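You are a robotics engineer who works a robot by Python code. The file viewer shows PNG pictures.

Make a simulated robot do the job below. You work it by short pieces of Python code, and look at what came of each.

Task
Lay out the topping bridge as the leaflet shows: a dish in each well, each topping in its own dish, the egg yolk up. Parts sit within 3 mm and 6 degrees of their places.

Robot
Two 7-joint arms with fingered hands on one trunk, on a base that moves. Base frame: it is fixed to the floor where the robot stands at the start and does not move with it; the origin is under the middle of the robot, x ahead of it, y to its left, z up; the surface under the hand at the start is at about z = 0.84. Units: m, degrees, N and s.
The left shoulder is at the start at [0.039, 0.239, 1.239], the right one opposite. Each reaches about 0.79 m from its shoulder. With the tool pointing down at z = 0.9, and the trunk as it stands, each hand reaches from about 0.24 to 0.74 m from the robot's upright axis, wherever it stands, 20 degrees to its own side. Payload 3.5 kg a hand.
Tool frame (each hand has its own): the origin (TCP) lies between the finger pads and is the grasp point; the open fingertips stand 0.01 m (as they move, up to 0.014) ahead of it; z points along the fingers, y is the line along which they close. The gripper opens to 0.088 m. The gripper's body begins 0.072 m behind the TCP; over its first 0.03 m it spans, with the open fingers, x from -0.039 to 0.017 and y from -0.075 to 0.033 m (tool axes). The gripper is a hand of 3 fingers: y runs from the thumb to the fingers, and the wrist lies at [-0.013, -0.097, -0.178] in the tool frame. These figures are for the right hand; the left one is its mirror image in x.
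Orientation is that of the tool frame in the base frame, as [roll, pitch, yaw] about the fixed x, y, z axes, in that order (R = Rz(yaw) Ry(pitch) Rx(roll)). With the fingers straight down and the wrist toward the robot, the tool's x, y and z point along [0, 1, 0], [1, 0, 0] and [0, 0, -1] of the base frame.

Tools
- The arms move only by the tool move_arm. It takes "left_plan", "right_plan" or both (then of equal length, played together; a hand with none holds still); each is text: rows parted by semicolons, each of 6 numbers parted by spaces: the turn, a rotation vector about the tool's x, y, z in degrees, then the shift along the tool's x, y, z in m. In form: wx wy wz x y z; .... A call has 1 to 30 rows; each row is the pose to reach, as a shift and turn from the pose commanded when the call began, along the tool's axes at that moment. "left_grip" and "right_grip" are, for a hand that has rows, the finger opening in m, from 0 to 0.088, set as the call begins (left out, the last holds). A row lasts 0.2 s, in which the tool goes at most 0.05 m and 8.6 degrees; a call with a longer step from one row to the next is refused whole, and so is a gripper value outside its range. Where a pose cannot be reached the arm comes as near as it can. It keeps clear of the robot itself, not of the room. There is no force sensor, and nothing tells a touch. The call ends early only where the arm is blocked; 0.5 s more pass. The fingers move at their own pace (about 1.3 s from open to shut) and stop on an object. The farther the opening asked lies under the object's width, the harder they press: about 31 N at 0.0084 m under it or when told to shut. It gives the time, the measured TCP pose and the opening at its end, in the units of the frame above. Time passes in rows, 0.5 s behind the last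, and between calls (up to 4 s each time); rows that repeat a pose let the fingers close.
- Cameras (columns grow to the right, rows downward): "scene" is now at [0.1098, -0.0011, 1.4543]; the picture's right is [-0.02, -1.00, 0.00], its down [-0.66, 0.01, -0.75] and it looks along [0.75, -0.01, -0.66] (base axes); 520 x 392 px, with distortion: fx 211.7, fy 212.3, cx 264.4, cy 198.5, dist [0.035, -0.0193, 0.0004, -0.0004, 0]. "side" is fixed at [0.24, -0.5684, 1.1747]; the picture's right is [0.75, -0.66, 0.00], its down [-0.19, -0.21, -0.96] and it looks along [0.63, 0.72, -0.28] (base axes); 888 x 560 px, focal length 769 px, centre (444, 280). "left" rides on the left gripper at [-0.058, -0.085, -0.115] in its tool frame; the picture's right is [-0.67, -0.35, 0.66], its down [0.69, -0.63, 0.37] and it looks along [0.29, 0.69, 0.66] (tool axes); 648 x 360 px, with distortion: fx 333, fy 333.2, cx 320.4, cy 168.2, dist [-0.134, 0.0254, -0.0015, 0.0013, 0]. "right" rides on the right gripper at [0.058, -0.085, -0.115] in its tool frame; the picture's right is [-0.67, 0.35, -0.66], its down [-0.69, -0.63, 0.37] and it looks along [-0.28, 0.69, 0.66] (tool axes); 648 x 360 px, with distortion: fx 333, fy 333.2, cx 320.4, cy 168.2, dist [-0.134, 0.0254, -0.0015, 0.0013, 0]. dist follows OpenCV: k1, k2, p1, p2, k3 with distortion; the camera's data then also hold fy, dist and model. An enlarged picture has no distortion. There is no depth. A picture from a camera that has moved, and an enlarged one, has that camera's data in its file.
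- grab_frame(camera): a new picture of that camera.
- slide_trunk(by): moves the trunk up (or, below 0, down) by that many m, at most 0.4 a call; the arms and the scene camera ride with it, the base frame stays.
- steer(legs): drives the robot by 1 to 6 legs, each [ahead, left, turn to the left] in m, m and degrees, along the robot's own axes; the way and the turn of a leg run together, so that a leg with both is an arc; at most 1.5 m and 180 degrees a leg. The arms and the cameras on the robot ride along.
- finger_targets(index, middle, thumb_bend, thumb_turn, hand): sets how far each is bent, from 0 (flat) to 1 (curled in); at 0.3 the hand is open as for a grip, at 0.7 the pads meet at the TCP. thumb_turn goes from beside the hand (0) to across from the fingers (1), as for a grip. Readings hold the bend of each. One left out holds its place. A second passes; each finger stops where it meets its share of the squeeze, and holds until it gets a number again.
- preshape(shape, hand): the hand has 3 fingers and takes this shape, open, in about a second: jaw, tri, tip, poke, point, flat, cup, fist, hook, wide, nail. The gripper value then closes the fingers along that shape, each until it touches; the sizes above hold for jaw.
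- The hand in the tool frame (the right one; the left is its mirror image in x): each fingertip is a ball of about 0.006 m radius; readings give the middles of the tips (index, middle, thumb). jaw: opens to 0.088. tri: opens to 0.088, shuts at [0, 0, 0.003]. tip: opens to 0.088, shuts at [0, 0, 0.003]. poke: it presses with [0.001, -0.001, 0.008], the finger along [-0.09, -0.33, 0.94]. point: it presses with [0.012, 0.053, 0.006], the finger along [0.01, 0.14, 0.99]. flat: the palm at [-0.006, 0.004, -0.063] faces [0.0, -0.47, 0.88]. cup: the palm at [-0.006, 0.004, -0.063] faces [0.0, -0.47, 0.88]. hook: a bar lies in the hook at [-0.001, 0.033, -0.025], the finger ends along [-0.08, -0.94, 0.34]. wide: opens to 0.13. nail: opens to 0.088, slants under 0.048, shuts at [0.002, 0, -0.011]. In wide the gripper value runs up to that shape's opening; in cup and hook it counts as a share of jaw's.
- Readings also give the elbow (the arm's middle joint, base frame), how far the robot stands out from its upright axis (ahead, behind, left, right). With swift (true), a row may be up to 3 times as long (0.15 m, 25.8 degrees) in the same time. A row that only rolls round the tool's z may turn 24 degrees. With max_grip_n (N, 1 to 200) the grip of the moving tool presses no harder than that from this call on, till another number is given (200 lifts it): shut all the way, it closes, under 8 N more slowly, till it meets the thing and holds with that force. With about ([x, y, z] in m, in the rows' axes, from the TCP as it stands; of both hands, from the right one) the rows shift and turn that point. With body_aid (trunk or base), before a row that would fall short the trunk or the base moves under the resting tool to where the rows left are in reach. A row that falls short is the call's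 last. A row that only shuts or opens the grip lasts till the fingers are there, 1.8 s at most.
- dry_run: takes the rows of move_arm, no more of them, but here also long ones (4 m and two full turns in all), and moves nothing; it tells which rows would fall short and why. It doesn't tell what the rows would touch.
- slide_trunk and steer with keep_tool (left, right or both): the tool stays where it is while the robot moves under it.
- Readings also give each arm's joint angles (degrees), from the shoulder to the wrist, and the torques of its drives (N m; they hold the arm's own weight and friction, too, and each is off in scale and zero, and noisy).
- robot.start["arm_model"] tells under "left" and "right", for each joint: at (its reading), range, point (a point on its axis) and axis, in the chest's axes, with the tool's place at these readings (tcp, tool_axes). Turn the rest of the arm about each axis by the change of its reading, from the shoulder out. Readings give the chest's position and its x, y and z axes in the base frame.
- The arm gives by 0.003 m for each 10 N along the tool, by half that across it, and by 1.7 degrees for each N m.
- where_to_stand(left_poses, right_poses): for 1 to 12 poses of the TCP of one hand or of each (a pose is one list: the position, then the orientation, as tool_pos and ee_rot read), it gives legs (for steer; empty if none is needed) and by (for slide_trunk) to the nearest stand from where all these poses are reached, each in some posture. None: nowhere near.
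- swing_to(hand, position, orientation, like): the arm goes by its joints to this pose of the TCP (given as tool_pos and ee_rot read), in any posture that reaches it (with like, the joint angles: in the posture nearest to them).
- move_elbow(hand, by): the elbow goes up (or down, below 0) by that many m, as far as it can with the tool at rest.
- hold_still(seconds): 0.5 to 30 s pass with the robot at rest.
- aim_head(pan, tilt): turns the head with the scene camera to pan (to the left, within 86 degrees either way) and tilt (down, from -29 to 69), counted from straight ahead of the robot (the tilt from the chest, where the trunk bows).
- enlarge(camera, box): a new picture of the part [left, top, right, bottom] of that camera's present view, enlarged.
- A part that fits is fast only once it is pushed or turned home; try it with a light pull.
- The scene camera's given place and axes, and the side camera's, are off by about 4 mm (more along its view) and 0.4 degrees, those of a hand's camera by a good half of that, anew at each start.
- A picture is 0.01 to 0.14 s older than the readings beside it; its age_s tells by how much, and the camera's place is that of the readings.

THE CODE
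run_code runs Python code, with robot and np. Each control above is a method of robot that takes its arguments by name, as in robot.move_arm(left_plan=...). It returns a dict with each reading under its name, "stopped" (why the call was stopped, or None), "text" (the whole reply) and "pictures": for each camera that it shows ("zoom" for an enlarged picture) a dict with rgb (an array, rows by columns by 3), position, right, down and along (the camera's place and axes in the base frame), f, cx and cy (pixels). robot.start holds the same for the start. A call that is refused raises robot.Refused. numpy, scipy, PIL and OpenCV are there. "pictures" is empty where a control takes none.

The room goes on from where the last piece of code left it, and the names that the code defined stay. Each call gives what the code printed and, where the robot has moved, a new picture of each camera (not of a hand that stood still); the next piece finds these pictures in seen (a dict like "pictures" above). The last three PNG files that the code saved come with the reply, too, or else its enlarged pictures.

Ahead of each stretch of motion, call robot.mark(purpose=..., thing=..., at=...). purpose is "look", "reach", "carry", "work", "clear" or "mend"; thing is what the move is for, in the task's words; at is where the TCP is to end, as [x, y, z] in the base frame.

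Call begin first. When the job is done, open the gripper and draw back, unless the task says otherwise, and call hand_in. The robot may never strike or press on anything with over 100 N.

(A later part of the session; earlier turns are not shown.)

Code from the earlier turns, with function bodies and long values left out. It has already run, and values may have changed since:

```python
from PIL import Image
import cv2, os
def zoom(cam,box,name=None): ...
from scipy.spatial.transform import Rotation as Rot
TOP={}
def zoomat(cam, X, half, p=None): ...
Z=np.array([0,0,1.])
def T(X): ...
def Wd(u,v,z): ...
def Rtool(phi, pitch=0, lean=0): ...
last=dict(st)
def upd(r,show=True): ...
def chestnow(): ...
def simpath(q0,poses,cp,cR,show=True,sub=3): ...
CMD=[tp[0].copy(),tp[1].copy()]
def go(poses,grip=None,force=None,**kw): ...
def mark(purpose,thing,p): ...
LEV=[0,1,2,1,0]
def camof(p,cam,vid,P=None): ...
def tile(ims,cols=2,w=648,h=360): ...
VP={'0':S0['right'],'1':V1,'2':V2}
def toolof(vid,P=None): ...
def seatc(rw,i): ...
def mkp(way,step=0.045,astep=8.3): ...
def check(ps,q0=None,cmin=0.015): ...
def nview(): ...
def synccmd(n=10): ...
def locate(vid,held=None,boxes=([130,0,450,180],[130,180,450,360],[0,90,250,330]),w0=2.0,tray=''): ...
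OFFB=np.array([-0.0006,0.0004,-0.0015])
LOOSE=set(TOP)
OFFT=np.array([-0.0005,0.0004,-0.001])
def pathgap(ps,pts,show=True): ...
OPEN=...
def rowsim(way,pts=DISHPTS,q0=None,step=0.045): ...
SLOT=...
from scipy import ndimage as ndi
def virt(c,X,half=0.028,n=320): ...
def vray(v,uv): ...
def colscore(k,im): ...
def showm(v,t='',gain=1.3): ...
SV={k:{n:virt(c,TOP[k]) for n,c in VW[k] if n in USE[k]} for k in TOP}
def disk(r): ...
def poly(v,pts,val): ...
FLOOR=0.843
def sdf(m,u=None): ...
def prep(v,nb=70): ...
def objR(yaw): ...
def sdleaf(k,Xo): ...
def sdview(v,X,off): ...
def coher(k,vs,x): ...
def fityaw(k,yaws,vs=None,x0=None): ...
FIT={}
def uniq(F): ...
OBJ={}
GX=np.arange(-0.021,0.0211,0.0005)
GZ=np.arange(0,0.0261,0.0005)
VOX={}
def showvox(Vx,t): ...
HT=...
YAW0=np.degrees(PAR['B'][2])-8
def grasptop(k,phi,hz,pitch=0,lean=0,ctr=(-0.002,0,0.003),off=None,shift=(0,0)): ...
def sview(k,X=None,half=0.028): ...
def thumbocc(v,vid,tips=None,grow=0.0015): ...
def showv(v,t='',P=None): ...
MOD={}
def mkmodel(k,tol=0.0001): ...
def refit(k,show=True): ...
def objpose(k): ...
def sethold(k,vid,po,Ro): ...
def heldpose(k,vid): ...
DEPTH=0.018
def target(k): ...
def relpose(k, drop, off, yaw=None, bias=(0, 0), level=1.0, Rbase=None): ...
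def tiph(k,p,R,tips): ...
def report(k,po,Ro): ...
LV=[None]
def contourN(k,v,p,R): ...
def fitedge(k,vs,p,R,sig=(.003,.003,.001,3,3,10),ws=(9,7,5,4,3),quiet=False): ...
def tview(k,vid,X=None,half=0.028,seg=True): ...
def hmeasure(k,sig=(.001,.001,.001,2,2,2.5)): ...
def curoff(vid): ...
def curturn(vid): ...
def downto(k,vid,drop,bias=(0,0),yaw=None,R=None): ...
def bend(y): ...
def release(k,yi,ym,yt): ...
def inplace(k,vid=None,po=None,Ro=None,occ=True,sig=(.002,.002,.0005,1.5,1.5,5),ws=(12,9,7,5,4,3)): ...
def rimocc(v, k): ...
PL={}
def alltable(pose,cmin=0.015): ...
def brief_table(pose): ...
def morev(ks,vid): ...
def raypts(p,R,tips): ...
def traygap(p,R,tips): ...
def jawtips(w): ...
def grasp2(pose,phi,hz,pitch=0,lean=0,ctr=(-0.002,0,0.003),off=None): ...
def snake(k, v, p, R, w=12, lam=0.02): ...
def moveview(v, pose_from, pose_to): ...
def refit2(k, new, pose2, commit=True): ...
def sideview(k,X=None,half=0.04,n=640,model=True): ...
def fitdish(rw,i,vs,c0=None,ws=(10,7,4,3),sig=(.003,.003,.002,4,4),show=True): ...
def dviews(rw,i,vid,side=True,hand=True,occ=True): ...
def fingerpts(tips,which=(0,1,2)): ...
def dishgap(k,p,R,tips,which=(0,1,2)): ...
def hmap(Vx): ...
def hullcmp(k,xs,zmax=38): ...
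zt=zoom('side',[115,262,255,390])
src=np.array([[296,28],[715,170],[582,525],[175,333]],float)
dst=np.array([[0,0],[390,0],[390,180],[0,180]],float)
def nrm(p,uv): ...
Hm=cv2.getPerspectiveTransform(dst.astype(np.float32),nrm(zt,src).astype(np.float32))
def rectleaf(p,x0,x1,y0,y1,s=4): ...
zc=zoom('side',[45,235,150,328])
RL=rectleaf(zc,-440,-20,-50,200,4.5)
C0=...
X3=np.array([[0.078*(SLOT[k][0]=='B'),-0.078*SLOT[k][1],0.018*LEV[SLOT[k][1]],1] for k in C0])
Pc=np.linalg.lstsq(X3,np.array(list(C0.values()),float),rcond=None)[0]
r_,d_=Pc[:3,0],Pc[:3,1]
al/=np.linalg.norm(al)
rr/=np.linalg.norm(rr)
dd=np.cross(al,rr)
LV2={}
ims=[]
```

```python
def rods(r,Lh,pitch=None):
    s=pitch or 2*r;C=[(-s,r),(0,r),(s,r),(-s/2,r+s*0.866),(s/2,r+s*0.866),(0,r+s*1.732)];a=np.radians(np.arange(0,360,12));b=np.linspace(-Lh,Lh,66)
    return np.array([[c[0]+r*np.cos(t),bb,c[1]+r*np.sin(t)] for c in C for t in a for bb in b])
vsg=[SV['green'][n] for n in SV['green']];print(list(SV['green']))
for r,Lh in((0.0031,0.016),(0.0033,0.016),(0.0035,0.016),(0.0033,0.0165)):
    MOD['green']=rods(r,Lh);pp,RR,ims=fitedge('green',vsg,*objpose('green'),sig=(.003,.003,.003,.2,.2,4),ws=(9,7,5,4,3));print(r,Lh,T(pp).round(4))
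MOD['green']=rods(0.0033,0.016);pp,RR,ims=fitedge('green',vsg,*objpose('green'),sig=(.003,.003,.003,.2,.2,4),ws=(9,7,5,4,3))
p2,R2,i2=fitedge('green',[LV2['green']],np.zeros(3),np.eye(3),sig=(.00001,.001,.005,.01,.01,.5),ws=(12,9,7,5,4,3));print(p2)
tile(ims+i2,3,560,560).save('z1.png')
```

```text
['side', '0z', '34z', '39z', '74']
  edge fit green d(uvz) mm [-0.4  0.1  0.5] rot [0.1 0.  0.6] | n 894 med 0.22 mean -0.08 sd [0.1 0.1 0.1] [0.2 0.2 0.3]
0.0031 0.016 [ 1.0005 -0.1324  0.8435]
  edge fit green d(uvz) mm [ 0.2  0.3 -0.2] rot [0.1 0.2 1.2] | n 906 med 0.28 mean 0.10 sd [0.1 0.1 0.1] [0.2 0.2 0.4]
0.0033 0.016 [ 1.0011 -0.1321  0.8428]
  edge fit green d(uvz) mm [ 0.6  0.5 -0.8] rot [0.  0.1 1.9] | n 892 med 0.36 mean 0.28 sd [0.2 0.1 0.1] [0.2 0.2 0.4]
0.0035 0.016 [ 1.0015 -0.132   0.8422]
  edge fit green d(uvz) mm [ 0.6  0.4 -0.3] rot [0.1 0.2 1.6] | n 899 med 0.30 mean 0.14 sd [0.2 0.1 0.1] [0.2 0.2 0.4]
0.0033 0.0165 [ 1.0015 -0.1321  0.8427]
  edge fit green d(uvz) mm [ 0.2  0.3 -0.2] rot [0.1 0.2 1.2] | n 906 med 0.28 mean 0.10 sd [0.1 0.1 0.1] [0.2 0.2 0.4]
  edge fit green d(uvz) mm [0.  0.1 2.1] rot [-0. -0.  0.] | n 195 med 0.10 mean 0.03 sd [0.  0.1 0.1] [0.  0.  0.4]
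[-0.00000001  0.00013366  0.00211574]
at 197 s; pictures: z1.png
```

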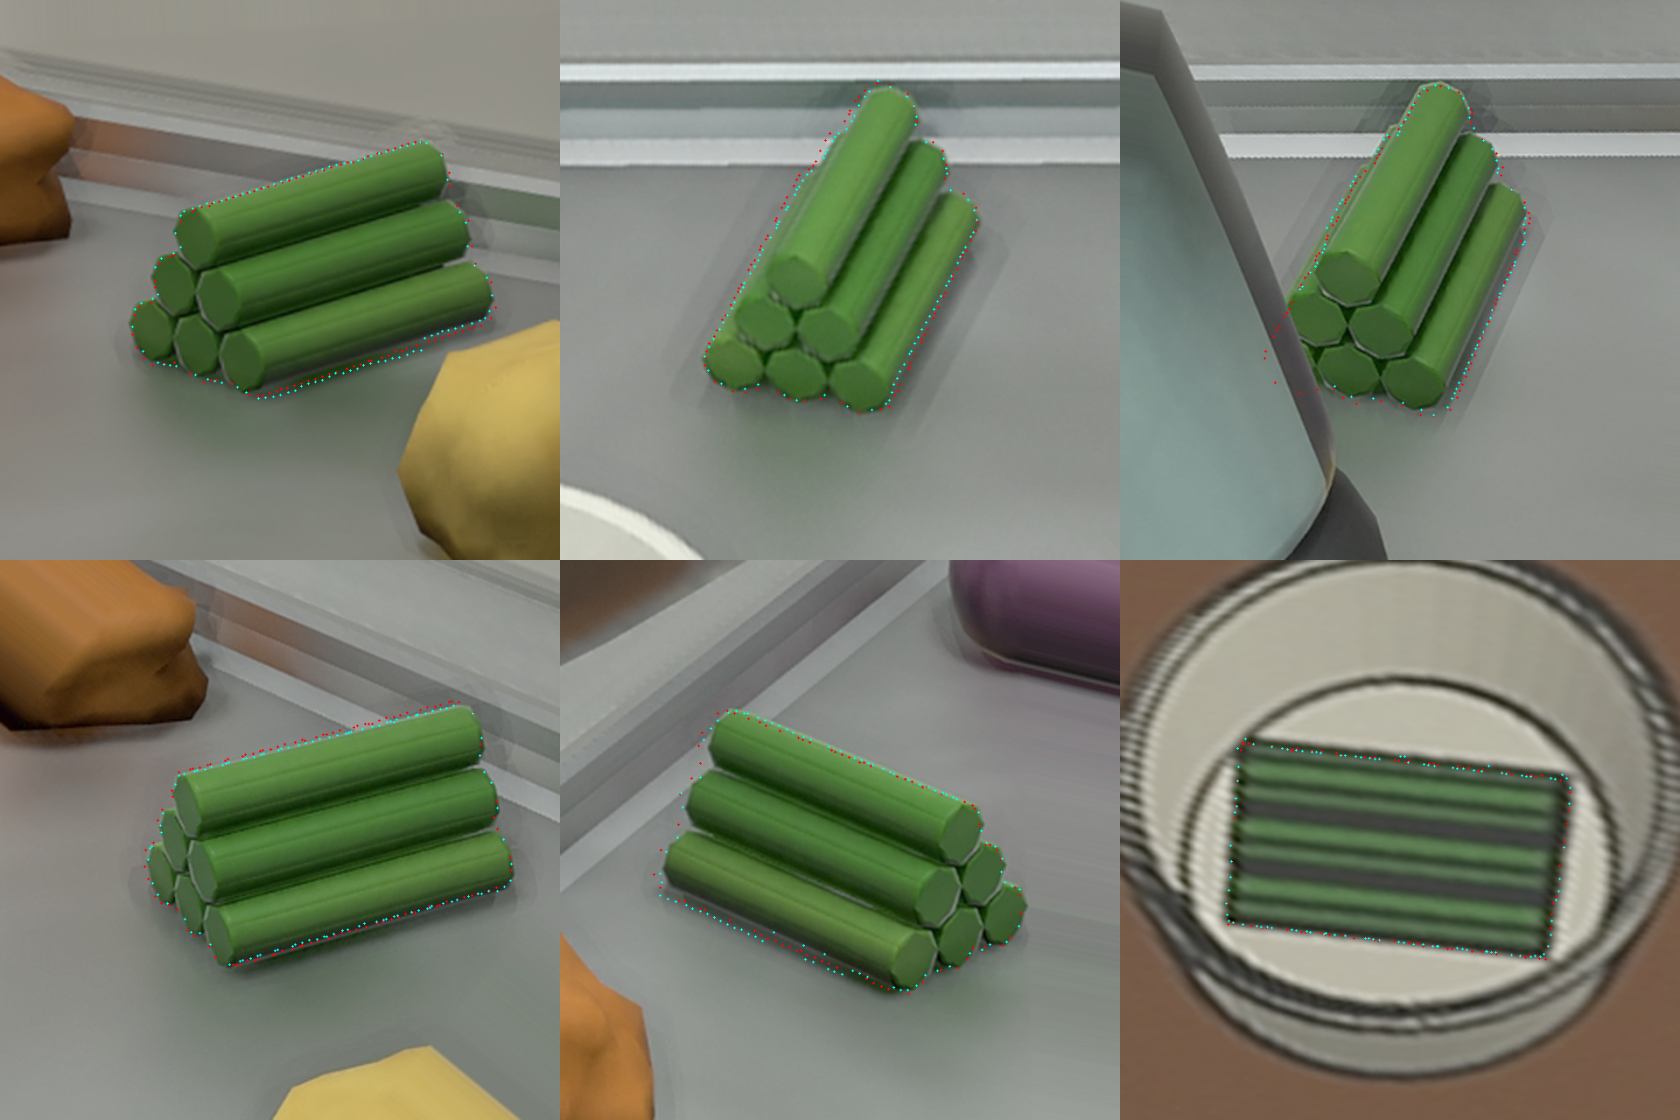

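```python
MOD['green']=rods(0.00315,0.016);HT['green']=0.0172
po,Ro=PL['beige'];vv=[]
for n in('61','62','63'):
    v=virt(camof(VP[n],'right',n),po+Z*0.008,0.032);v['X']=po+Z*0.008
    if n=='61': thumbocc(v,n,np.array(jawtips(0.019)))
    rimocc(v,'beige');vv.append(v)
vs=sview('beige',po+Z*0.008,0.032);rimocc(vs,'beige')
p2,R2,ims=fitedge('beige',vv[:2]+[vs],po,Ro,sig=(.003,.003,.003,.5,.5,4),ws=(12,9,7,5,4,3));report('beige',p2,R2)
tile(ims,3,640,640).save('z1.png')
```

```text
edge fit beige d(uvz) mm [-0.3 -0.3  0.4] rot [-0.1  0.  -0.7] | n 362 med 0.26 mean 0.05 sd [0.2 0.1 0.2] [0.5 0.5 1.1]
>> beige off target (uvz mm) [ 0.1 -0.1  0.3] yaw 3.6 up [ 0.005 -0.002  1.   ]
at 197 s; pictures: z1.png
```

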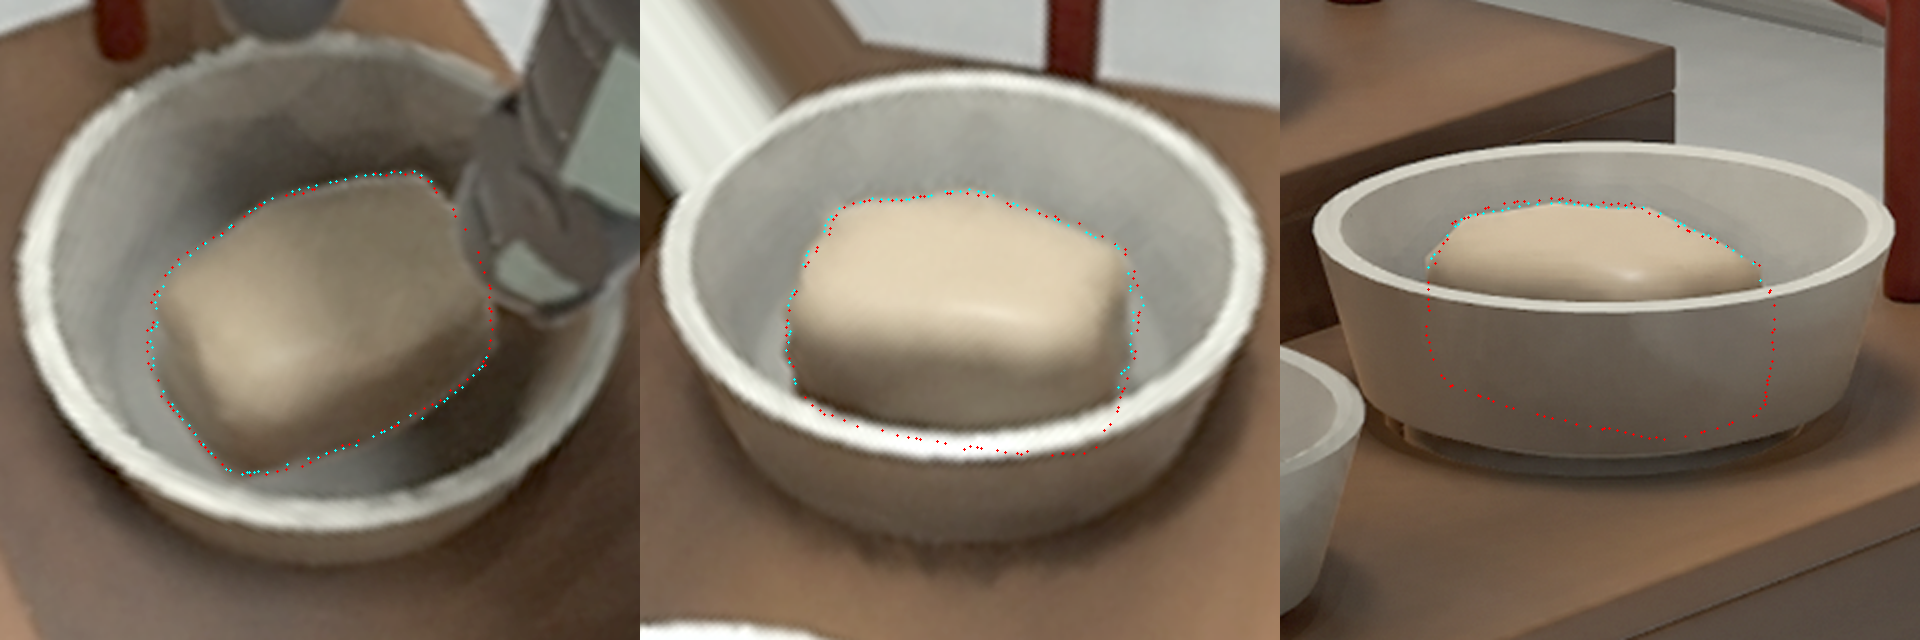

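```python
PL['beige']=(p2,R2);DEPTH=0.0176
v=LV2['beige'];v['m']=np.zeros((320,320),bool);poly(v,(np.array([(1612,112),(1642,97),(1712,93),(1770,104),(1808,124),(1823,155),(1821,195),(1808,260),(1770,267),(1720,270),(1660,265),(1618,253),(1597,240),(1597,185),(1606,160)])-[1520,0])*320/380,1)
v=LV2['black'];poly(v,(np.array([(1260,450),(1400,450),(1400,490),(1372,479),(1330,484),(1285,481),(1262,495)])-[1140,380])*320/380,0);v['m']=cv2.morphologyEx(v['m'].astype(np.uint8),cv2.MORPH_CLOSE,disk(8))>0
v=LV2['red'];poly(v,(np.array([(831,178),(840,210),(862,235),(900,248),(950,240),(880,180)])-[760,0])*320/380,1)
for k,v in LV2.items():
    if k=='egg':continue
    v['position']=v['position']-Z*0.0021;v['X']=v['X']-Z*0.0021;prep(v)
_coher=coher if '_coher' not in globals() else _coher
def coher(k,vs,x):
    lv=moveview(LV2[k],(np.zeros(3),np.eye(3)),(np.r_[x[:2],FLOOR],objR(x[2])))
    return _coher(k,list(vs)+[lv],np.r_[x,0,0])
for k,ys in(('orange',(-124,56)),('yellow',(-115,-100,65,80)),('pink',(2,92,182,-88)),('beige',(78,-102)),('brown',(38,-142)),('black',(61,)),('red',(-78,102)),('green',(73,))):
    FIT[k]=uniq(fityaw(k,ys,x0=OBJ[k][:2]));print(k,[(round(float(c),1),round(float(x[2]),1)) for c,x in FIT[k]])
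```

```text
orange [(4.9, -124.6), (19.7, 53.5)]
yellow [(3.9, -114.5), (9.2, 65.8)]
pink [(3.4, -88.3), (4.1, -175.7), (5.4, 2.2), (8.7, 90.6)]
beige [(7.8, -102.7), (11.3, 75.2)]
brown [(5.1, 38.0), (9.1, -144.4)]
black [(21.9, 61.7)]
red [(10.7, -78.3), (15.5, 101.0)]
green [(4.1, 72.9)]
at 197 s; pictures: none, as the robot has not moved
```

```python
def setfit(k,x):
    OBJ[k]=x.copy();TOP[k][:2]=x[:2]
    for v,o in zip(SV[k].values(),x[3:].reshape(-1,2)): v['off']=o
def carve(k,x=None,vs=None,tol=0.0002):
    x=OBJ[k] if x is None else x;vs=vs or list(SV[k].values());off=x[3:].reshape(-1,2)
    G=np.stack(np.meshgrid(GX,GX,GZ,indexing='ij'),-1);m2=sdleaf(k,G[:,:,0])<tol
    P=G[m2].reshape(-1,3);X=np.r_[x[:2],FLOOR]+P@objR(x[2]).T;ok=sdview(LV2[k],P,np.zeros(2))<tol+0.0003
    for v,o in zip(vs,off): ok&=sdview(v,X,o)<tol
    Vx=np.zeros(G.shape[:3],bool);Vx[m2]=ok.reshape(-1,len(GZ));lb,n=ndi.label(Vx);Vx=lb==np.argmax(np.bincount(lb[lb>0]));return Vx
for k in('orange','yellow','pink','brown','black'): setfit(k,FIT[k][0][1]);mkmodel(k)
OBJ['green']=FIT['green'][0][1].copy();OBJ['green'][:3]=np.r_[Wd(1.0006,-0.1324,0)[:2],73.2]
def contacts(k,ang,hz,x=0.0):
    # ball centre distance and normal for a ball coming in along azimuth ang (object frame), at side offset x
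    d=np.array([np.cos(np.radians(ang)),np.sin(np.radians(ang)),0]);e=np.cross(Z,d);P=MOD[k]-[0,0,hz]-e*x;r2=(P@e)**2+P[:,2]**2;m=r2<0.006**2
    if not m.any(): return None
    s=P[m]@d+np.sqrt(0.006**2-r2[m]);b=s>s.max()-0.0005;n=(d*s.max()-P[m][b]).mean(0);n/=np.linalg.norm(n)
    return round(s.max()*1e3,1),int(np.degrees(np.arcsin(n[2]))),int(np.degrees(np.arctan2(n@e,n@d)))
for ang in(180,170,160):
    for hz in(0.011,0.013,0.015): print(ang,hz,contacts('orange',ang,hz,-0.002),contacts('orange',ang-180,hz,-0.002))
cp,cR=chestnow()
for ph in(165,172,180):
    for pt,ln in((0,-10),(-4,-10),(-8,0),(-8,-8)): print(ph,pt,ln,brief_table((seatc('B',3),Rtool(ph,pt,ln))))
ims=[showvox(VOX[k],k) for k in('orange','yellow','pink','brown','black')];Image.fromarray(np.hstack(ims)).save('z1.png')
```

```text
180 0.011 (np.float64(17.0), 2, 9) (np.float64(18.4), 6, 4)
180 0.013 (np.float64(16.9), 10, 5) (np.float64(17.9), 21, 4)
180 0.015 (np.float64(16.2), 26, 1) (np.float64(16.5), 36, 7)
170 0.011 (np.float64(18.0), 2, 16) (np.float64(18.7), 12, -5)
170 0.013 (np.float64(17.7), 13, 14) (np.float64(18.1), 21, -7)
170 0.015 (np.float64(16.8), 29, 12) (np.float64(16.9), 34, -6)
160 0.011 (np.float64(19.4), 4, 12) (np.float64(18.4), 17, -7)
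160 0.013 (np.float64(19.1), 18, 14) (np.float64(17.6), 22, -11)
160 0.015 (np.float64(18.1), 35, 11) (np.float64(16.5), 27, -9)
165 0 -10 -42:l23 j26 -35:l30 j29 -25:l39 j25 -16:b39 j21 -5:b39 j15 6:b39 j7 9:b39 j5 q4=53
165 -4 -10 -44:l28 j27 -35:l37 j34 -24:l47 j30 -15:b51 j25 -4:b51 j20 9:b51 j11 14:b51 j7 q4=58
165 -8 0 -45:l10 j20 -34:l21 j29 -27:l29 j34 -15:l40 j29 -5:l49 j24 0:l53 j21 16:b56 j11 24:b56 j5 q4=56
165 -8 -8 -44:l29 j28 -34:l40 j37 -27:l47 j35 -16:l57 j30 -5:b62 j25 14:b62 j13 23:b62 j7 q4=62
172 0 -10 -49:l7 j13 -34:l21 j27 -24:l29 j23 -15:b34 j18 -5:b34 j13 8:b34 j4 q4=48
172 -4 -10 -48:l15 j18 -35:l29 j30 -25:l38 j28 -17:l45 j25 -3:b47 j17 18:b47 j4 q4=55
172 -8 0 -43:l7 j16 -34:l16 j25 -25:l24 j32 -14:l35 j27 -4:l44 j23 4:l52 j18 15:b55 j11 24:b55 j5 q4=54
172 -8 -8 -44:l22 j23 -35:l32 j31 -25:l42 j33 -14:l52 j28 -4:b59 j23 14:b59 j12 24:b59 j5 q4=60
180 0 -10 -45:l1 j10 -34:l10 j19 -22:l21 j20 -14:l27 j16 -4:b31 j11 1:b31 j7 9:b31 j3 q4=44
180 -4 -10 -44:l11 j15 -34:l20 j24 -23:l31 j25 -15:l37 j22 -6:b43 j17 1:b43 j13 13:b43 j6 q4=51
180 -8 0 -47:l-2 j6 -35:l10 j19 -26:l19 j27 -14:l30 j27 -5:l38 j23 9:l51 j15 16:l56 j11 24:b56 j5 29:b56 j3 q4=53
180 -8 -8 -47:l13 j14 -36:l24 j25 -23:l36 j30 -14:l45 j27 -3:l54 j22 0:b56 j20 14:b56 j11 21:b56 j7 q4=57
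at 197 s; pictures: z1.png
```

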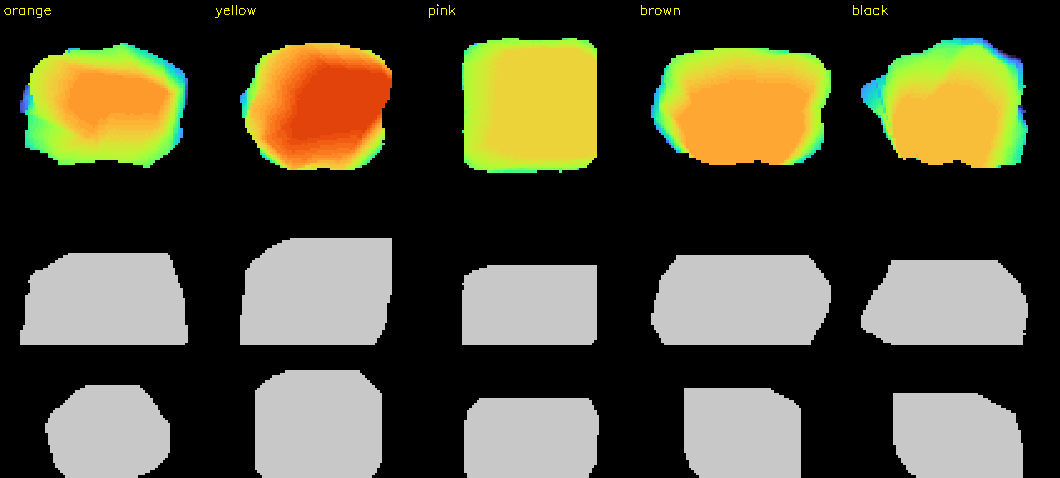

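```python
PHI=OBJ['orange'][2]+180-8;print(PHI)
g=grasptop('orange',PHI,0.0122,-4,-10,ctr=(0,0,0.003));hov=(g[0]+Z*0.035,g[1])
m1=(Wd(0.885,0.13,0.962),Rtool(8))
ps=mkp([tuple(CMD),(Wd(0.89,0.175,0.958),Rtool(2)),m1]);assert check(ps,cmin=0.03)
ps2,qq=rowsim([m1,(Wd(0.92,0.0,0.935),Rtool(30,-2,-5)),hov,g],OPEN,q0=simpath(last['right_joint angles'],ps,cp,cR,show=False)[-1])
mark('reach','orange topping',g[0]);go(ps)
upd(robot.preshape(shape='tip',hand='right'));print(last['right_fingertips'],last['right_bend'],last['right_shape']);synccmd()
vid=nview();locate(vid,w0=3.0);p,R=toolof(vid)
zs=zoomat('side',p+Z*0.03,0.08);Image.fromarray(zs['rgb']).save('z1.png')
```

```text
47.38020086252321
3 rows; pred q [ -30.   57.   34.  112.   64. -106.  107.] sw -20 jm 32 {'leaf': 0.045} every row is in reach
9 rows q [-45.  47.  45.  73.  82. -50.  -6.] sw -9 leaf [49, 59, 78, 105, 139, 166, 161, 154, 150] {'back': 0.02} gap 0.016
t 198.4 stop None | TCP(uvz) [0.8849 0.1284 0.9644] phi 8.1 zax [ 0.003  0.006 -1.   ] w 0.0183 | q [-30.9, 56.2, 35.5, 112.6, 64.1, -106.5, 106.9] elb [ 0.724 -0.179  1.11 ] chest z 1.2393
EXTRA {"right joints allow a turn about the tool's z of": [40.0, -180.0]}
   err mm [-0.1 -1.6  2.4] deg [-0.2  0.3 -0.1] swivel -21 leaf 0.046 tips [[0.005, 0.0141, 0.0045], [-0.0093, 0.0166, 0.0028], [0.0003, -0.0159, 0.0036]]
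t 199.3 stop None | TCP(uvz) [0.8845 0.1287 0.9646] phi 8.0 zax [ 0.003  0.    -1.   ] w 0.0761 | q [-30.8, 56.4, 35.3, 112.6, 64.3, -106.9, 107.1] elb [ 0.729 -0.175  1.113] chest z 1.2393
[[0.0007, 0.0474, 0.0019], [-0.0081, -0.0031, -0.0372], [-0.0001, -0.0504, 0.0]] [0.32, 0.91, 0.34, 0.98] tip
sync: dpos [ 0.2 -0.4  0.3] drot [-0.01  0.    0.  ] rms 0.00089
view 75 [-0.  -0.9  0.1  0.6 -0.4 -1.2] n 595 med 0.23 inl 0.98 | true-cmd uvz [-1.8  0.4 -0.1] [-0.11 -0.01 -0.04] {'sB1': [-0.6, 0.9], 'sB2': [0.9, -0.6], 'sB3': [-0.4, 0.3], 'sB4': [1.0, -0.1], 'sF1': [0.6, 0.3], 'sF2': [0.5, -1.2], 'sF3': [1.1, -0.9]}
at 203 s; pictures: scene, right, side, z1.png
```

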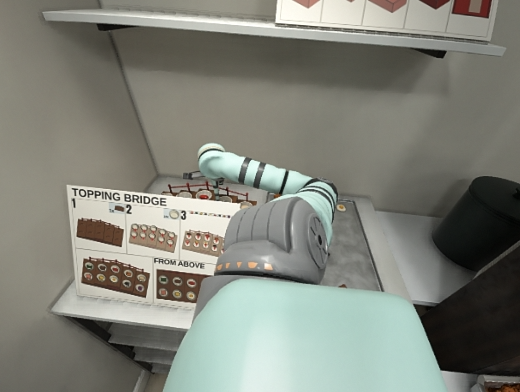

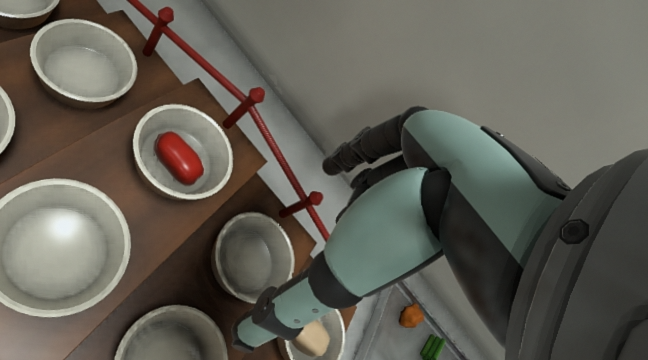

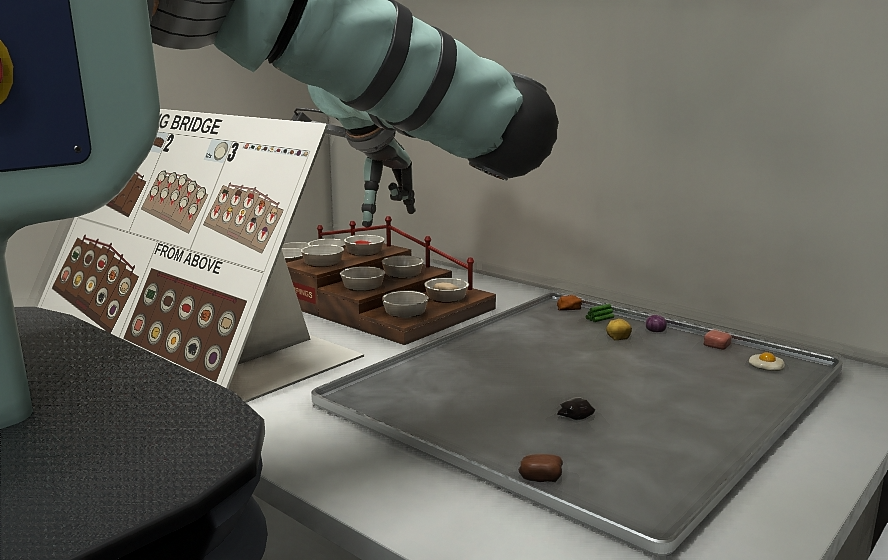

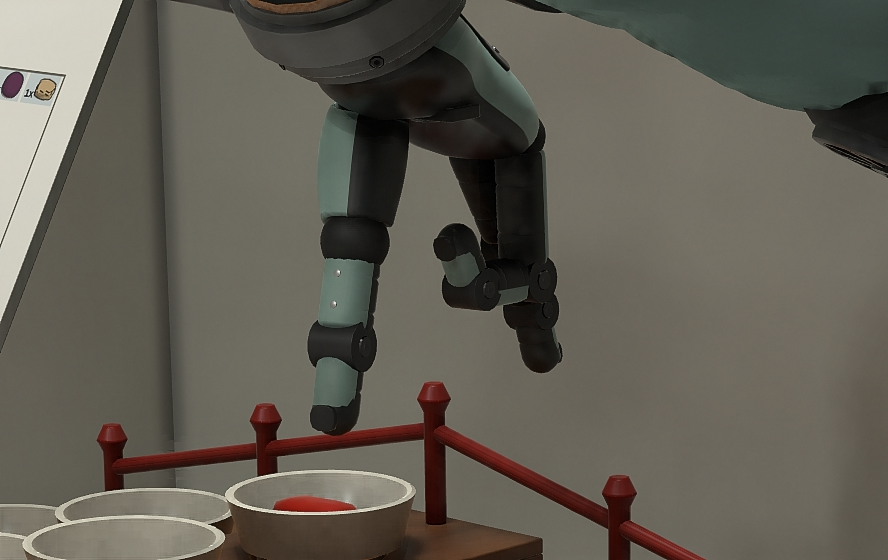

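```python
_,ims=inplace('red',vid=vid,po=target('red')+Wd(0,-0.001,0),Ro=objR(YAW0),occ=False,ws=(9,7,5,4,3));KV={'red':[LV[0]]}
cp,cR=chestnow()
def tiptips(w): y=w/2+0.0062;return [[0,y,.003],[0,-y,.003]]
def traygap(p,R,tips,which=(0,2)):
    X=T((p+fingerpts(np.array(tips),which)@R.T).reshape(-1,3)).reshape(len(tips),-1,3);z=X[...,2];f=np.clip((z-FLOOR)/0.0105,0,1)
    gl=(-0.043+0.003*f)-X[...,1];gb=(1.0275+0.002*f)-X[...,0];g=np.minimum(gl,gb);up=z-0.8535
    g=np.where(up>0,np.hypot(np.maximum(g,0),up),g);return (g.min(1)*1e3).round(1),((z.min(1)-FLOOR)*1e3).round(1)
g0=grasptop('orange',PHI,0.0122,-4,-10,ctr=(0,0,0.003),off=np.zeros(3))
for w in(0.030,0.032,0.034):print(w,traygap(*g0,tiptips(w)))
ps,qq=rowsim([tuple(CMD),(Wd(0.90,0.04,0.95),Rtool(22,-2,-4)),hov],OPEN);pathgap(ps,OPEN);assert check(ps)
go(ps,grip=0.031)
vid=nview();v=thumbocc(tview('orange',vid),vid);vs=sview('orange')
pp,RR,i1=fitedge('orange',[v],*objpose('orange'),sig=(.002,.002,.0005,.3,.3,3))
tile(ims+i1+[showv(v)],3,640,640).save('z1.png');vo1=v
```

```text
edge fit red d(uvz) mm [-0.2  0.9 -0.3] rot [-0.7 -0.3  1.1] | n 184 med 0.21 mean 0.14 sd [0.3 0.2 0.5] [1.4 1.4 1.2]
>> red off target (uvz mm) [-0.1 -0.2 -0.3] yaw 1.1 up [-0.005  0.012  1.   ]
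0.03 (array([-2.4, 29. ]), array([2.2, 5.9]))
0.032 (array([-3.1, 29.7]), array([2.1, 5.9]))
0.034 (array([-3.8, 30.4]), array([2.1, 6. ]))
8 rows q [-49.  48.  48.  77.  84. -54.  -2.] sw -9 leaf [49, 60, 78, 103, 137, 165, 162, 158] {'back': 0.02} gap 0.019
gaps [49. 66. 30. 19. 69. 55. 43. 37.]
8 rows; pred q [-49.  48.  48.  77.  84. -54.  -2.] sw -9 jm 13 {'leaf': 0.049, 'back': 0.02, 'table': 0.046} every row is in reach
t 208.2 stop None | TCP(uvz) [ 1.0091 -0.0786  0.8947] phi 47.5 zax [ 0.08  -0.165 -0.983] w 0.0311 | q [-46.4, 45.4, 51.8, 77.5, 83.0, -58.0, -3.3] elb [ 0.681 -0.261  1.12 ] chest z 1.2372
EXTRA {"right joints allow a turn about the tool's z of": [160.0, -60.0]}
   err mm [-0.1  1.7  0.6] deg [-0.08  0.17 -0.13] swivel -15 leaf 0.154 tips [[-0.0002, 0.0219, 0.0036], [-0.0082, -0.0028, -0.0381], [0.0001, -0.0227, 0.0028]]
  edge fit orange d(uvz) mm [-0.2  0.6  0. ] rot [-0.  -0.   0.3] | n 133 med 0.15 mean -0.01 sd [0.4 0.1 0.4] [0.3 0.3 1.2]
at 208 s; pictures: scene, right, side, z1.png
```

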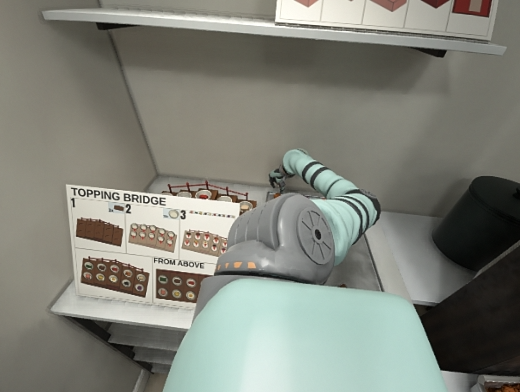

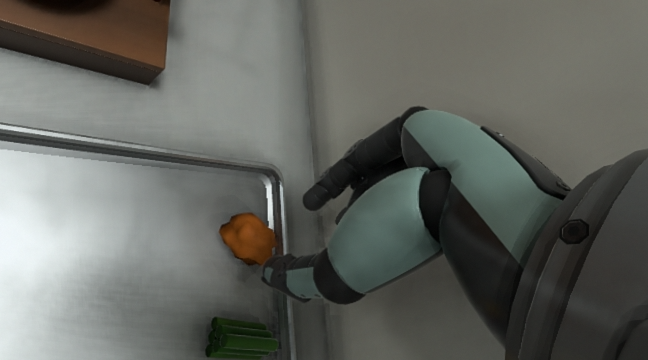

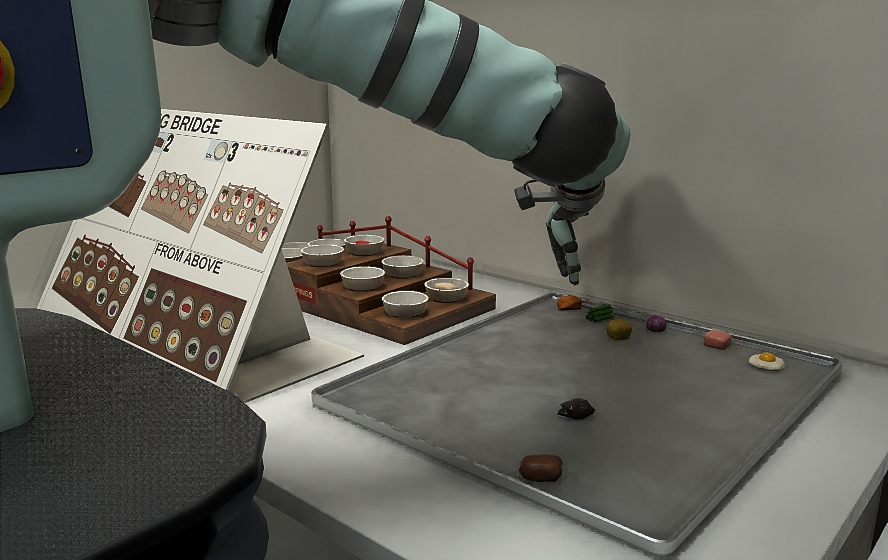

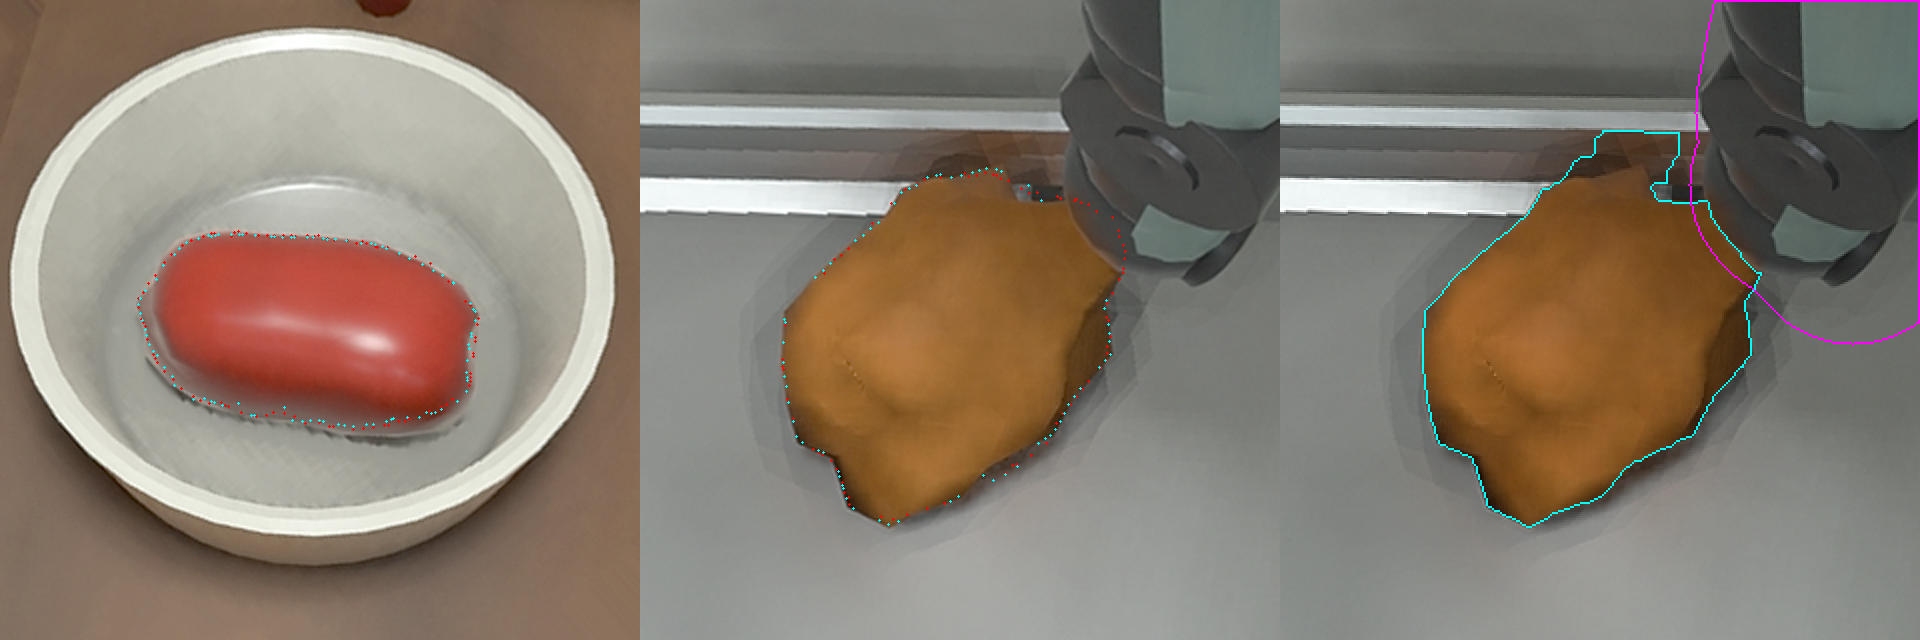

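```python
d=vray(vo1,np.array([[150,65.],[150,56],[100,106],[100,89]]));o=vo1['position']-(pp-objpose('orange')[0])
for z in(0.8535,0.843):print(z,[T(o+x*(z-o[2])/x[2])[0].round(4) for x in d])
poly(vo1,[(120,55),(215,55),(215,99),(186,99),(182,86),(150,88),(135,92),(120,100)],0);SV['orange'][vid]=vo1;refit('orange')
for ph in(47.4,52,55):
  for sx,sy,w in((0,0,0.027),(0.0015,0,0.027),(0.0015,0.002,0.030)):
    g0=grasptop('orange',ph,0.0125,-4,-10,ctr=(-sx,sy,0.003),off=np.zeros(3));ang=ph-OBJ['orange'][2]
    print(ph,sx,sy,w,traygap(*g0,tiptips(w))[0],'index free at',contacts('orange',ang,0.0113,sx),'is at %.1f'%((w/2+0.0062-sy)*1e3),'thumb',contacts('orange',ang-180,0.0137,-sx),'is at %.1f'%((w/2+0.0062+sy)*1e3))
```

```text
0.8535 [np.float64(1.0301), np.float64(1.0323), np.float64(1.0201), np.float64(1.024)]
0.843 [np.float64(1.0393), np.float64(1.0417), np.float64(1.0286), np.float64(1.0328)]
orange cost 5.5 [ 1.009  -0.0803] yaw -124.7 {'side': [-0.1, -0.2], '0z': [0.0, -0.0], '30z': [-0.3, -0.0], '39': [0.0, 0.0], '62': [-0.3, -0.2], '65': [0.7, -0.3], '69': [-0.1, 1.4], '74': [-0.1, -0.0], '76': [-0.5, 0.2]}
47.4 0 0 0.027 [-1.2 28.1] index free at (np.float64(17.2), 7, 17) is at 19.7 thumb (np.float64(17.7), 27, 8) is at 19.7
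47.4 0.0015 0 0.027 [-0.2 29.2] index free at (np.float64(16.7), 2, 13) is at 19.7 thumb (np.float64(17.9), 27, 0) is at 19.7
47.4 0.0015 0.002 0.03 [ 0.2 31.5] index free at (np.float64(16.7), 2, 13) is at 19.2 thumb (np.float64(17.9), 27, 0) is at 23.2
52 0 0 0.027 [ 0.1 26.9] index free at (np.float64(16.8), 2, 8) is at 19.7 thumb (np.float64(17.4), 26, 13) is at 19.7
52 0.0015 0 0.027 [ 1.2 28. ] index free at (np.float64(16.6), 1, -3) is at 19.7 thumb (np.float64(17.7), 26, 4) is at 19.7
52 0.0015 0.002 0.03 [ 1.6 30.2] index free at (np.float64(16.6), 1, -3) is at 19.2 thumb (np.float64(17.7), 26, 4) is at 23.2
55 0 0 0.027 [ 1.1 26.1] index free at (np.float64(16.5), 1, -1) is at 19.7 thumb (np.float64(17.2), 25, 14) is at 19.7
55 0.0015 0 0.027 [ 2.2 27.3] index free at (np.float64(16.9), 1, -8) is at 19.7 thumb (np.float64(17.4), 26, 8) is at 19.7
55 0.0015 0.002 0.03 [ 2.5 29.3] index free at (np.float64(16.9), 1, -8) is at 19.2 thumb (np.float64(17.4), 26, 8) is at 23.2
at 208 s; pictures: none, as the robot has not moved
```

```python
import inspect
print({k:last[k] for k in last if k.startswith('right') and k not in('right_torques',)})
print(T(CMD[0]),OFFT,OFFB,curoff('76'))
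for k in OBJ: print(k,T(np.r_[OBJ[k][:2],0])[:2].round(4),round(OBJ[k][2],1),HT.get(k),list(SV.get(k,{}).keys()))
print(LOOSE, pp if 'pp' in globals() else None)
from PIL import Image
a=robot.grab_frame(camera='right')['pictures']['right']['rgb'];b=robot.grab_frame(camera='side')['pictures']['side']['rgb'];c=robot.grab_frame(camera='scene')['pictures']['scene']['rgb']
Image.fromarray(a).resize((1296,720),Image.LANCZOS).save('z1.png');Image.fromarray(b).save('z2.png');Image.fromarray(c).resize((1040,784),Image.LANCZOS).save('z3.png')
```

```text
{'right_tool_pos': [1.0102, 0.0626, 0.8947], 'right_ee_rot': [-176.0, 9.8, 146.2], 'right_width': 0.0311, 'right_shape': 'tip', 'right_bend': [0.55, 0.93, 0.57, 1.0], 'right_fingertips': [[-0.0002, 0.0219, 0.0036], [-0.0082, -0.0028, -0.0381], [0.0001, -0.0227, 0.0028]], 'right_joint angles': [-46.4, 45.4, 51.8, 77.5, 83.0, -58.0, -3.3], 'right_joint torques': [-6.28, 13.06, 5.92, 2.67, 0.06, 0.04, -0.03], 'right_elbow': [0.7103, -0.1636, 1.12], "right joints allow a turn about the tool's z of": [160.0, -60.0]}
[ 1.00921238 -0.08033897  0.89414723] [-0.0005  0.0004 -0.001 ] [-0.0006  0.0004 -0.0015] [-0.00207266  0.0026281  -0.00177858]
green [ 1.0006 -0.1324] 73.2 0.0172 ['side', '0z', '34z', '39z', '74']
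beige [ 0.7704 -0.2027] 77.8 0.0175 ['side', '0z', '7z', '24z', '25z', '30z', '8']
red [ 0.8341 -0.0528] -78.2 0.014 ['side', '0z', '18z', '25z', '34z', '9', '62', 'm7', 'm8', 'm9']
brown [ 0.6295 -0.2924] 38.0 0.0175 ['side', '0z', '18z']
orange [ 1.009  -0.0803] -124.7 0.018 ['side', '0z', '30z', '39', '62', '65', '69', '74', '76']
black [ 0.7422 -0.2563] 61.7 0.0165 ['side', '0z', '24z', '25z', '30z', '53']
yellow [ 0.9577 -0.1826] -114.5 0.021 ['side', '0z', '39z', '53', '61']
pink [ 1.0099 -0.2829] -88.3 0.0155 ['side', '0z', '25z']
purple [ 1.0093 -0.2058] -16.0 0.019 ['side', '0z', '47z']
egg [ 0.9885 -0.348 ] 0.0 None ['side', '0z']
{'purple', 'black', 'brown', 'orange', 'pink', 'egg', 'green', 'yellow'} [1.01005925 0.06141306 0.84301174]
at 208 s; pictures: z1.png, z2.png, z3.png
```

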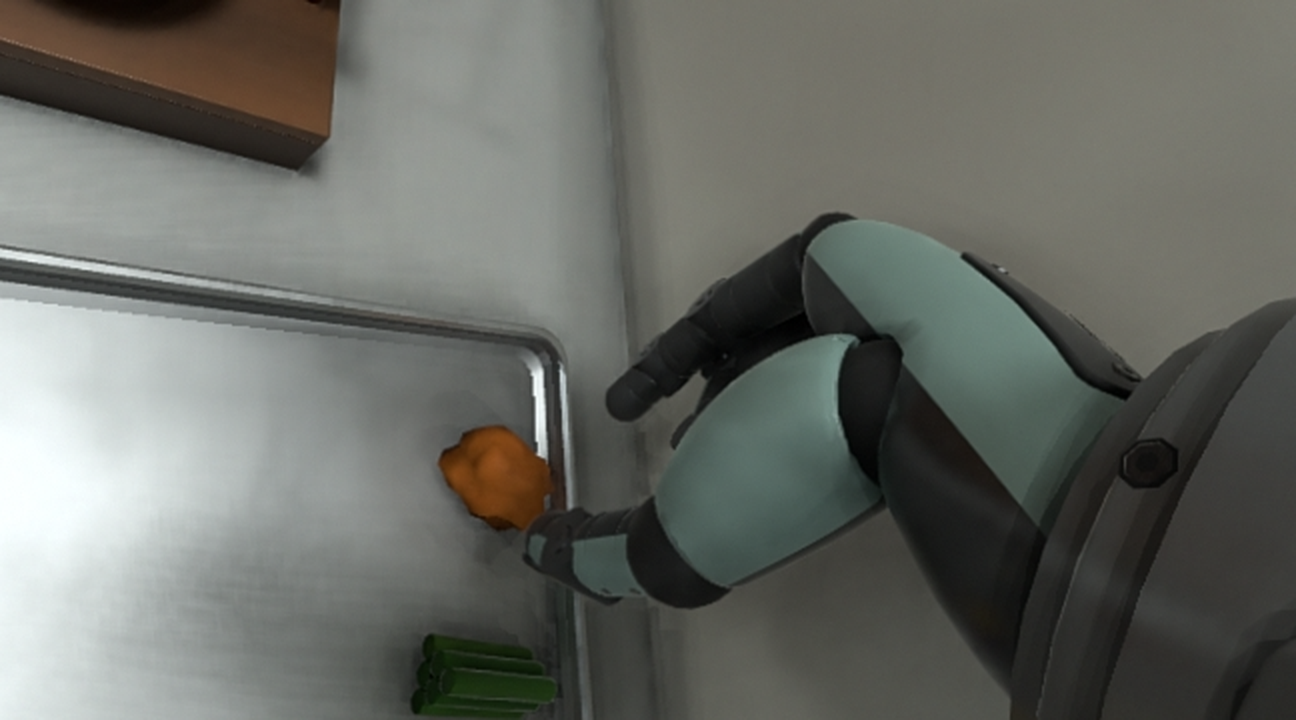

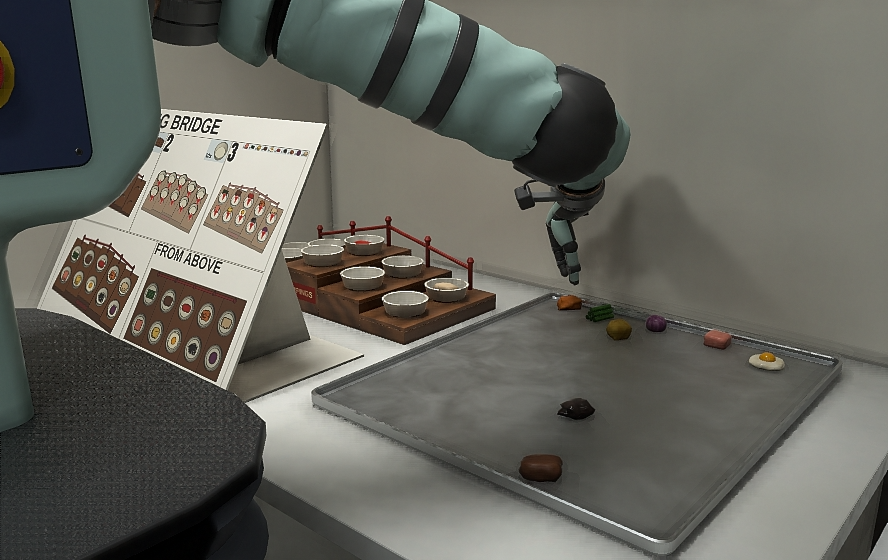

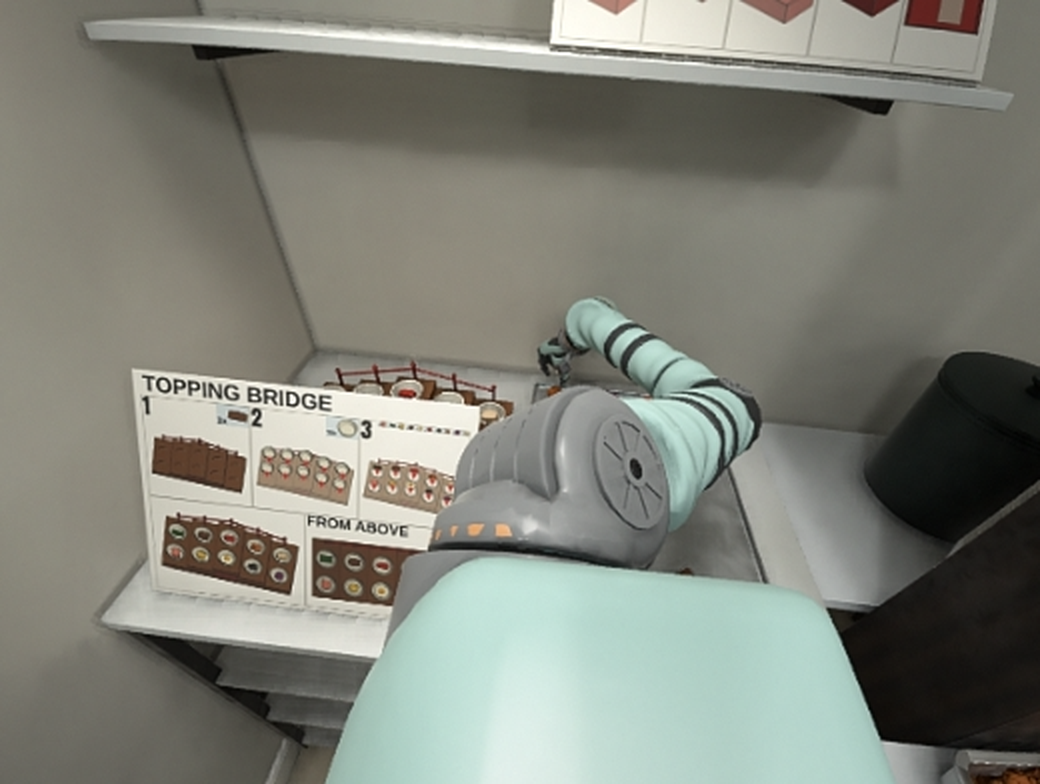

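```python
cp,cR=chestnow()
off=curoff('76');print(T(off)*1e3,T(np.array(last['right_tool_pos'])-CMD[0])*1e3, Rot.from_matrix(curturn('76')).as_rotvec(degrees=True))
print(T(pp))
po=objpose('orange')
for phi in (47.4,52,55):
    p,R=grasp2((pp,po[1]),phi,0.0125,-4,-10,ctr=(-0.0015,0.002,0.003),off=off)
    tips=tiptips(0.030)
    X=(p+off+np.array(tips)@R.T-pp)@po[1]
    print(phi,T(p).round(4),traygap(p+off,R,tips),X.round(4)*1e3)
    ang=phi-OBJ['orange'][2]
    print([contacts('orange',ang,0.0125,x) for x in(-0.003,0,0.003)],[contacts('orange',ang+180,0.0125,x) for x in(-0.003,0,0.003)])
# top view of model
M=MOD['orange'];im=np.zeros((400,400,3),np.uint8)
o=np.argsort(M[:,2])
for q in M[o]:
    c=int(q[2]/0.018*255);cv2.circle(im,(int(200-q[1]*1e4),int(200-q[0]*1e4)),3,(c,c//2+60,40),-1)
p,R=grasp2((pp,po[1]),52,0.0125,-4,-10,ctr=(-0.0015,0.002,0.003),off=off)
X=(p+off+np.array(tiptips(0.030))@R.T-pp)@po[1]
for q in X: cv2.circle(im,(int(200-q[1]*1e4),int(200-q[0]*1e4)),60,(0,255,255),1)
Image.fromarray(im).resize((800,800)).save('z1.png')
```

```text
[-1.6867313   2.89098717 -1.77858374] [-0.13134106  1.73708282  0.55277357] [0.1464044  0.02200088 0.10797083]
[ 1.00877647 -0.07975768  0.84301174]
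47.4 [ 1.0078 -0.0826  0.8601] (array([ 0.4, 31.7]), array([2.4, 6.1])) [[-19.2   1.2  10.9]
 [ 22.7  -4.6  13.9]]
[(np.float64(17.8), 12, 14), (np.float64(17.1), 9, 12), (np.float64(16.5), 4, 1)] [(np.float64(18.2), 19, -11), (np.float64(18.3), 17, 9), (np.float64(17.2), 17, 22)]
52 [ 1.0078 -0.0828  0.8601] (array([ 1.8, 30.4]), array([2.4, 6.1])) [[-19.2  -0.4  10.9]
 [ 23.   -2.8  13.9]]
[(np.float64(17.1), 12, 6), (np.float64(16.7), 6, 5), (np.float64(16.8), 7, -6)] [(np.float64(18.3), 18, -5), (np.float64(17.8), 16, 13), (np.float64(16.8), 15, 8)]
55 [ 1.0078 -0.083   0.8601] (array([ 2.7, 29.5]), array([2.4, 6.1])) [[-19.1  -1.4  10.9]
 [ 23.2  -1.6  13.9]]
[(np.float64(16.9), 11, 3), (np.float64(16.5), 7, -2), (np.float64(17.0), 9, -9)] [(np.float64(18.2), 17, -1), (np.float64(17.6), 16, 12), (np.float64(16.9), 14, 2)]
at 208 s; pictures: z1.png
```

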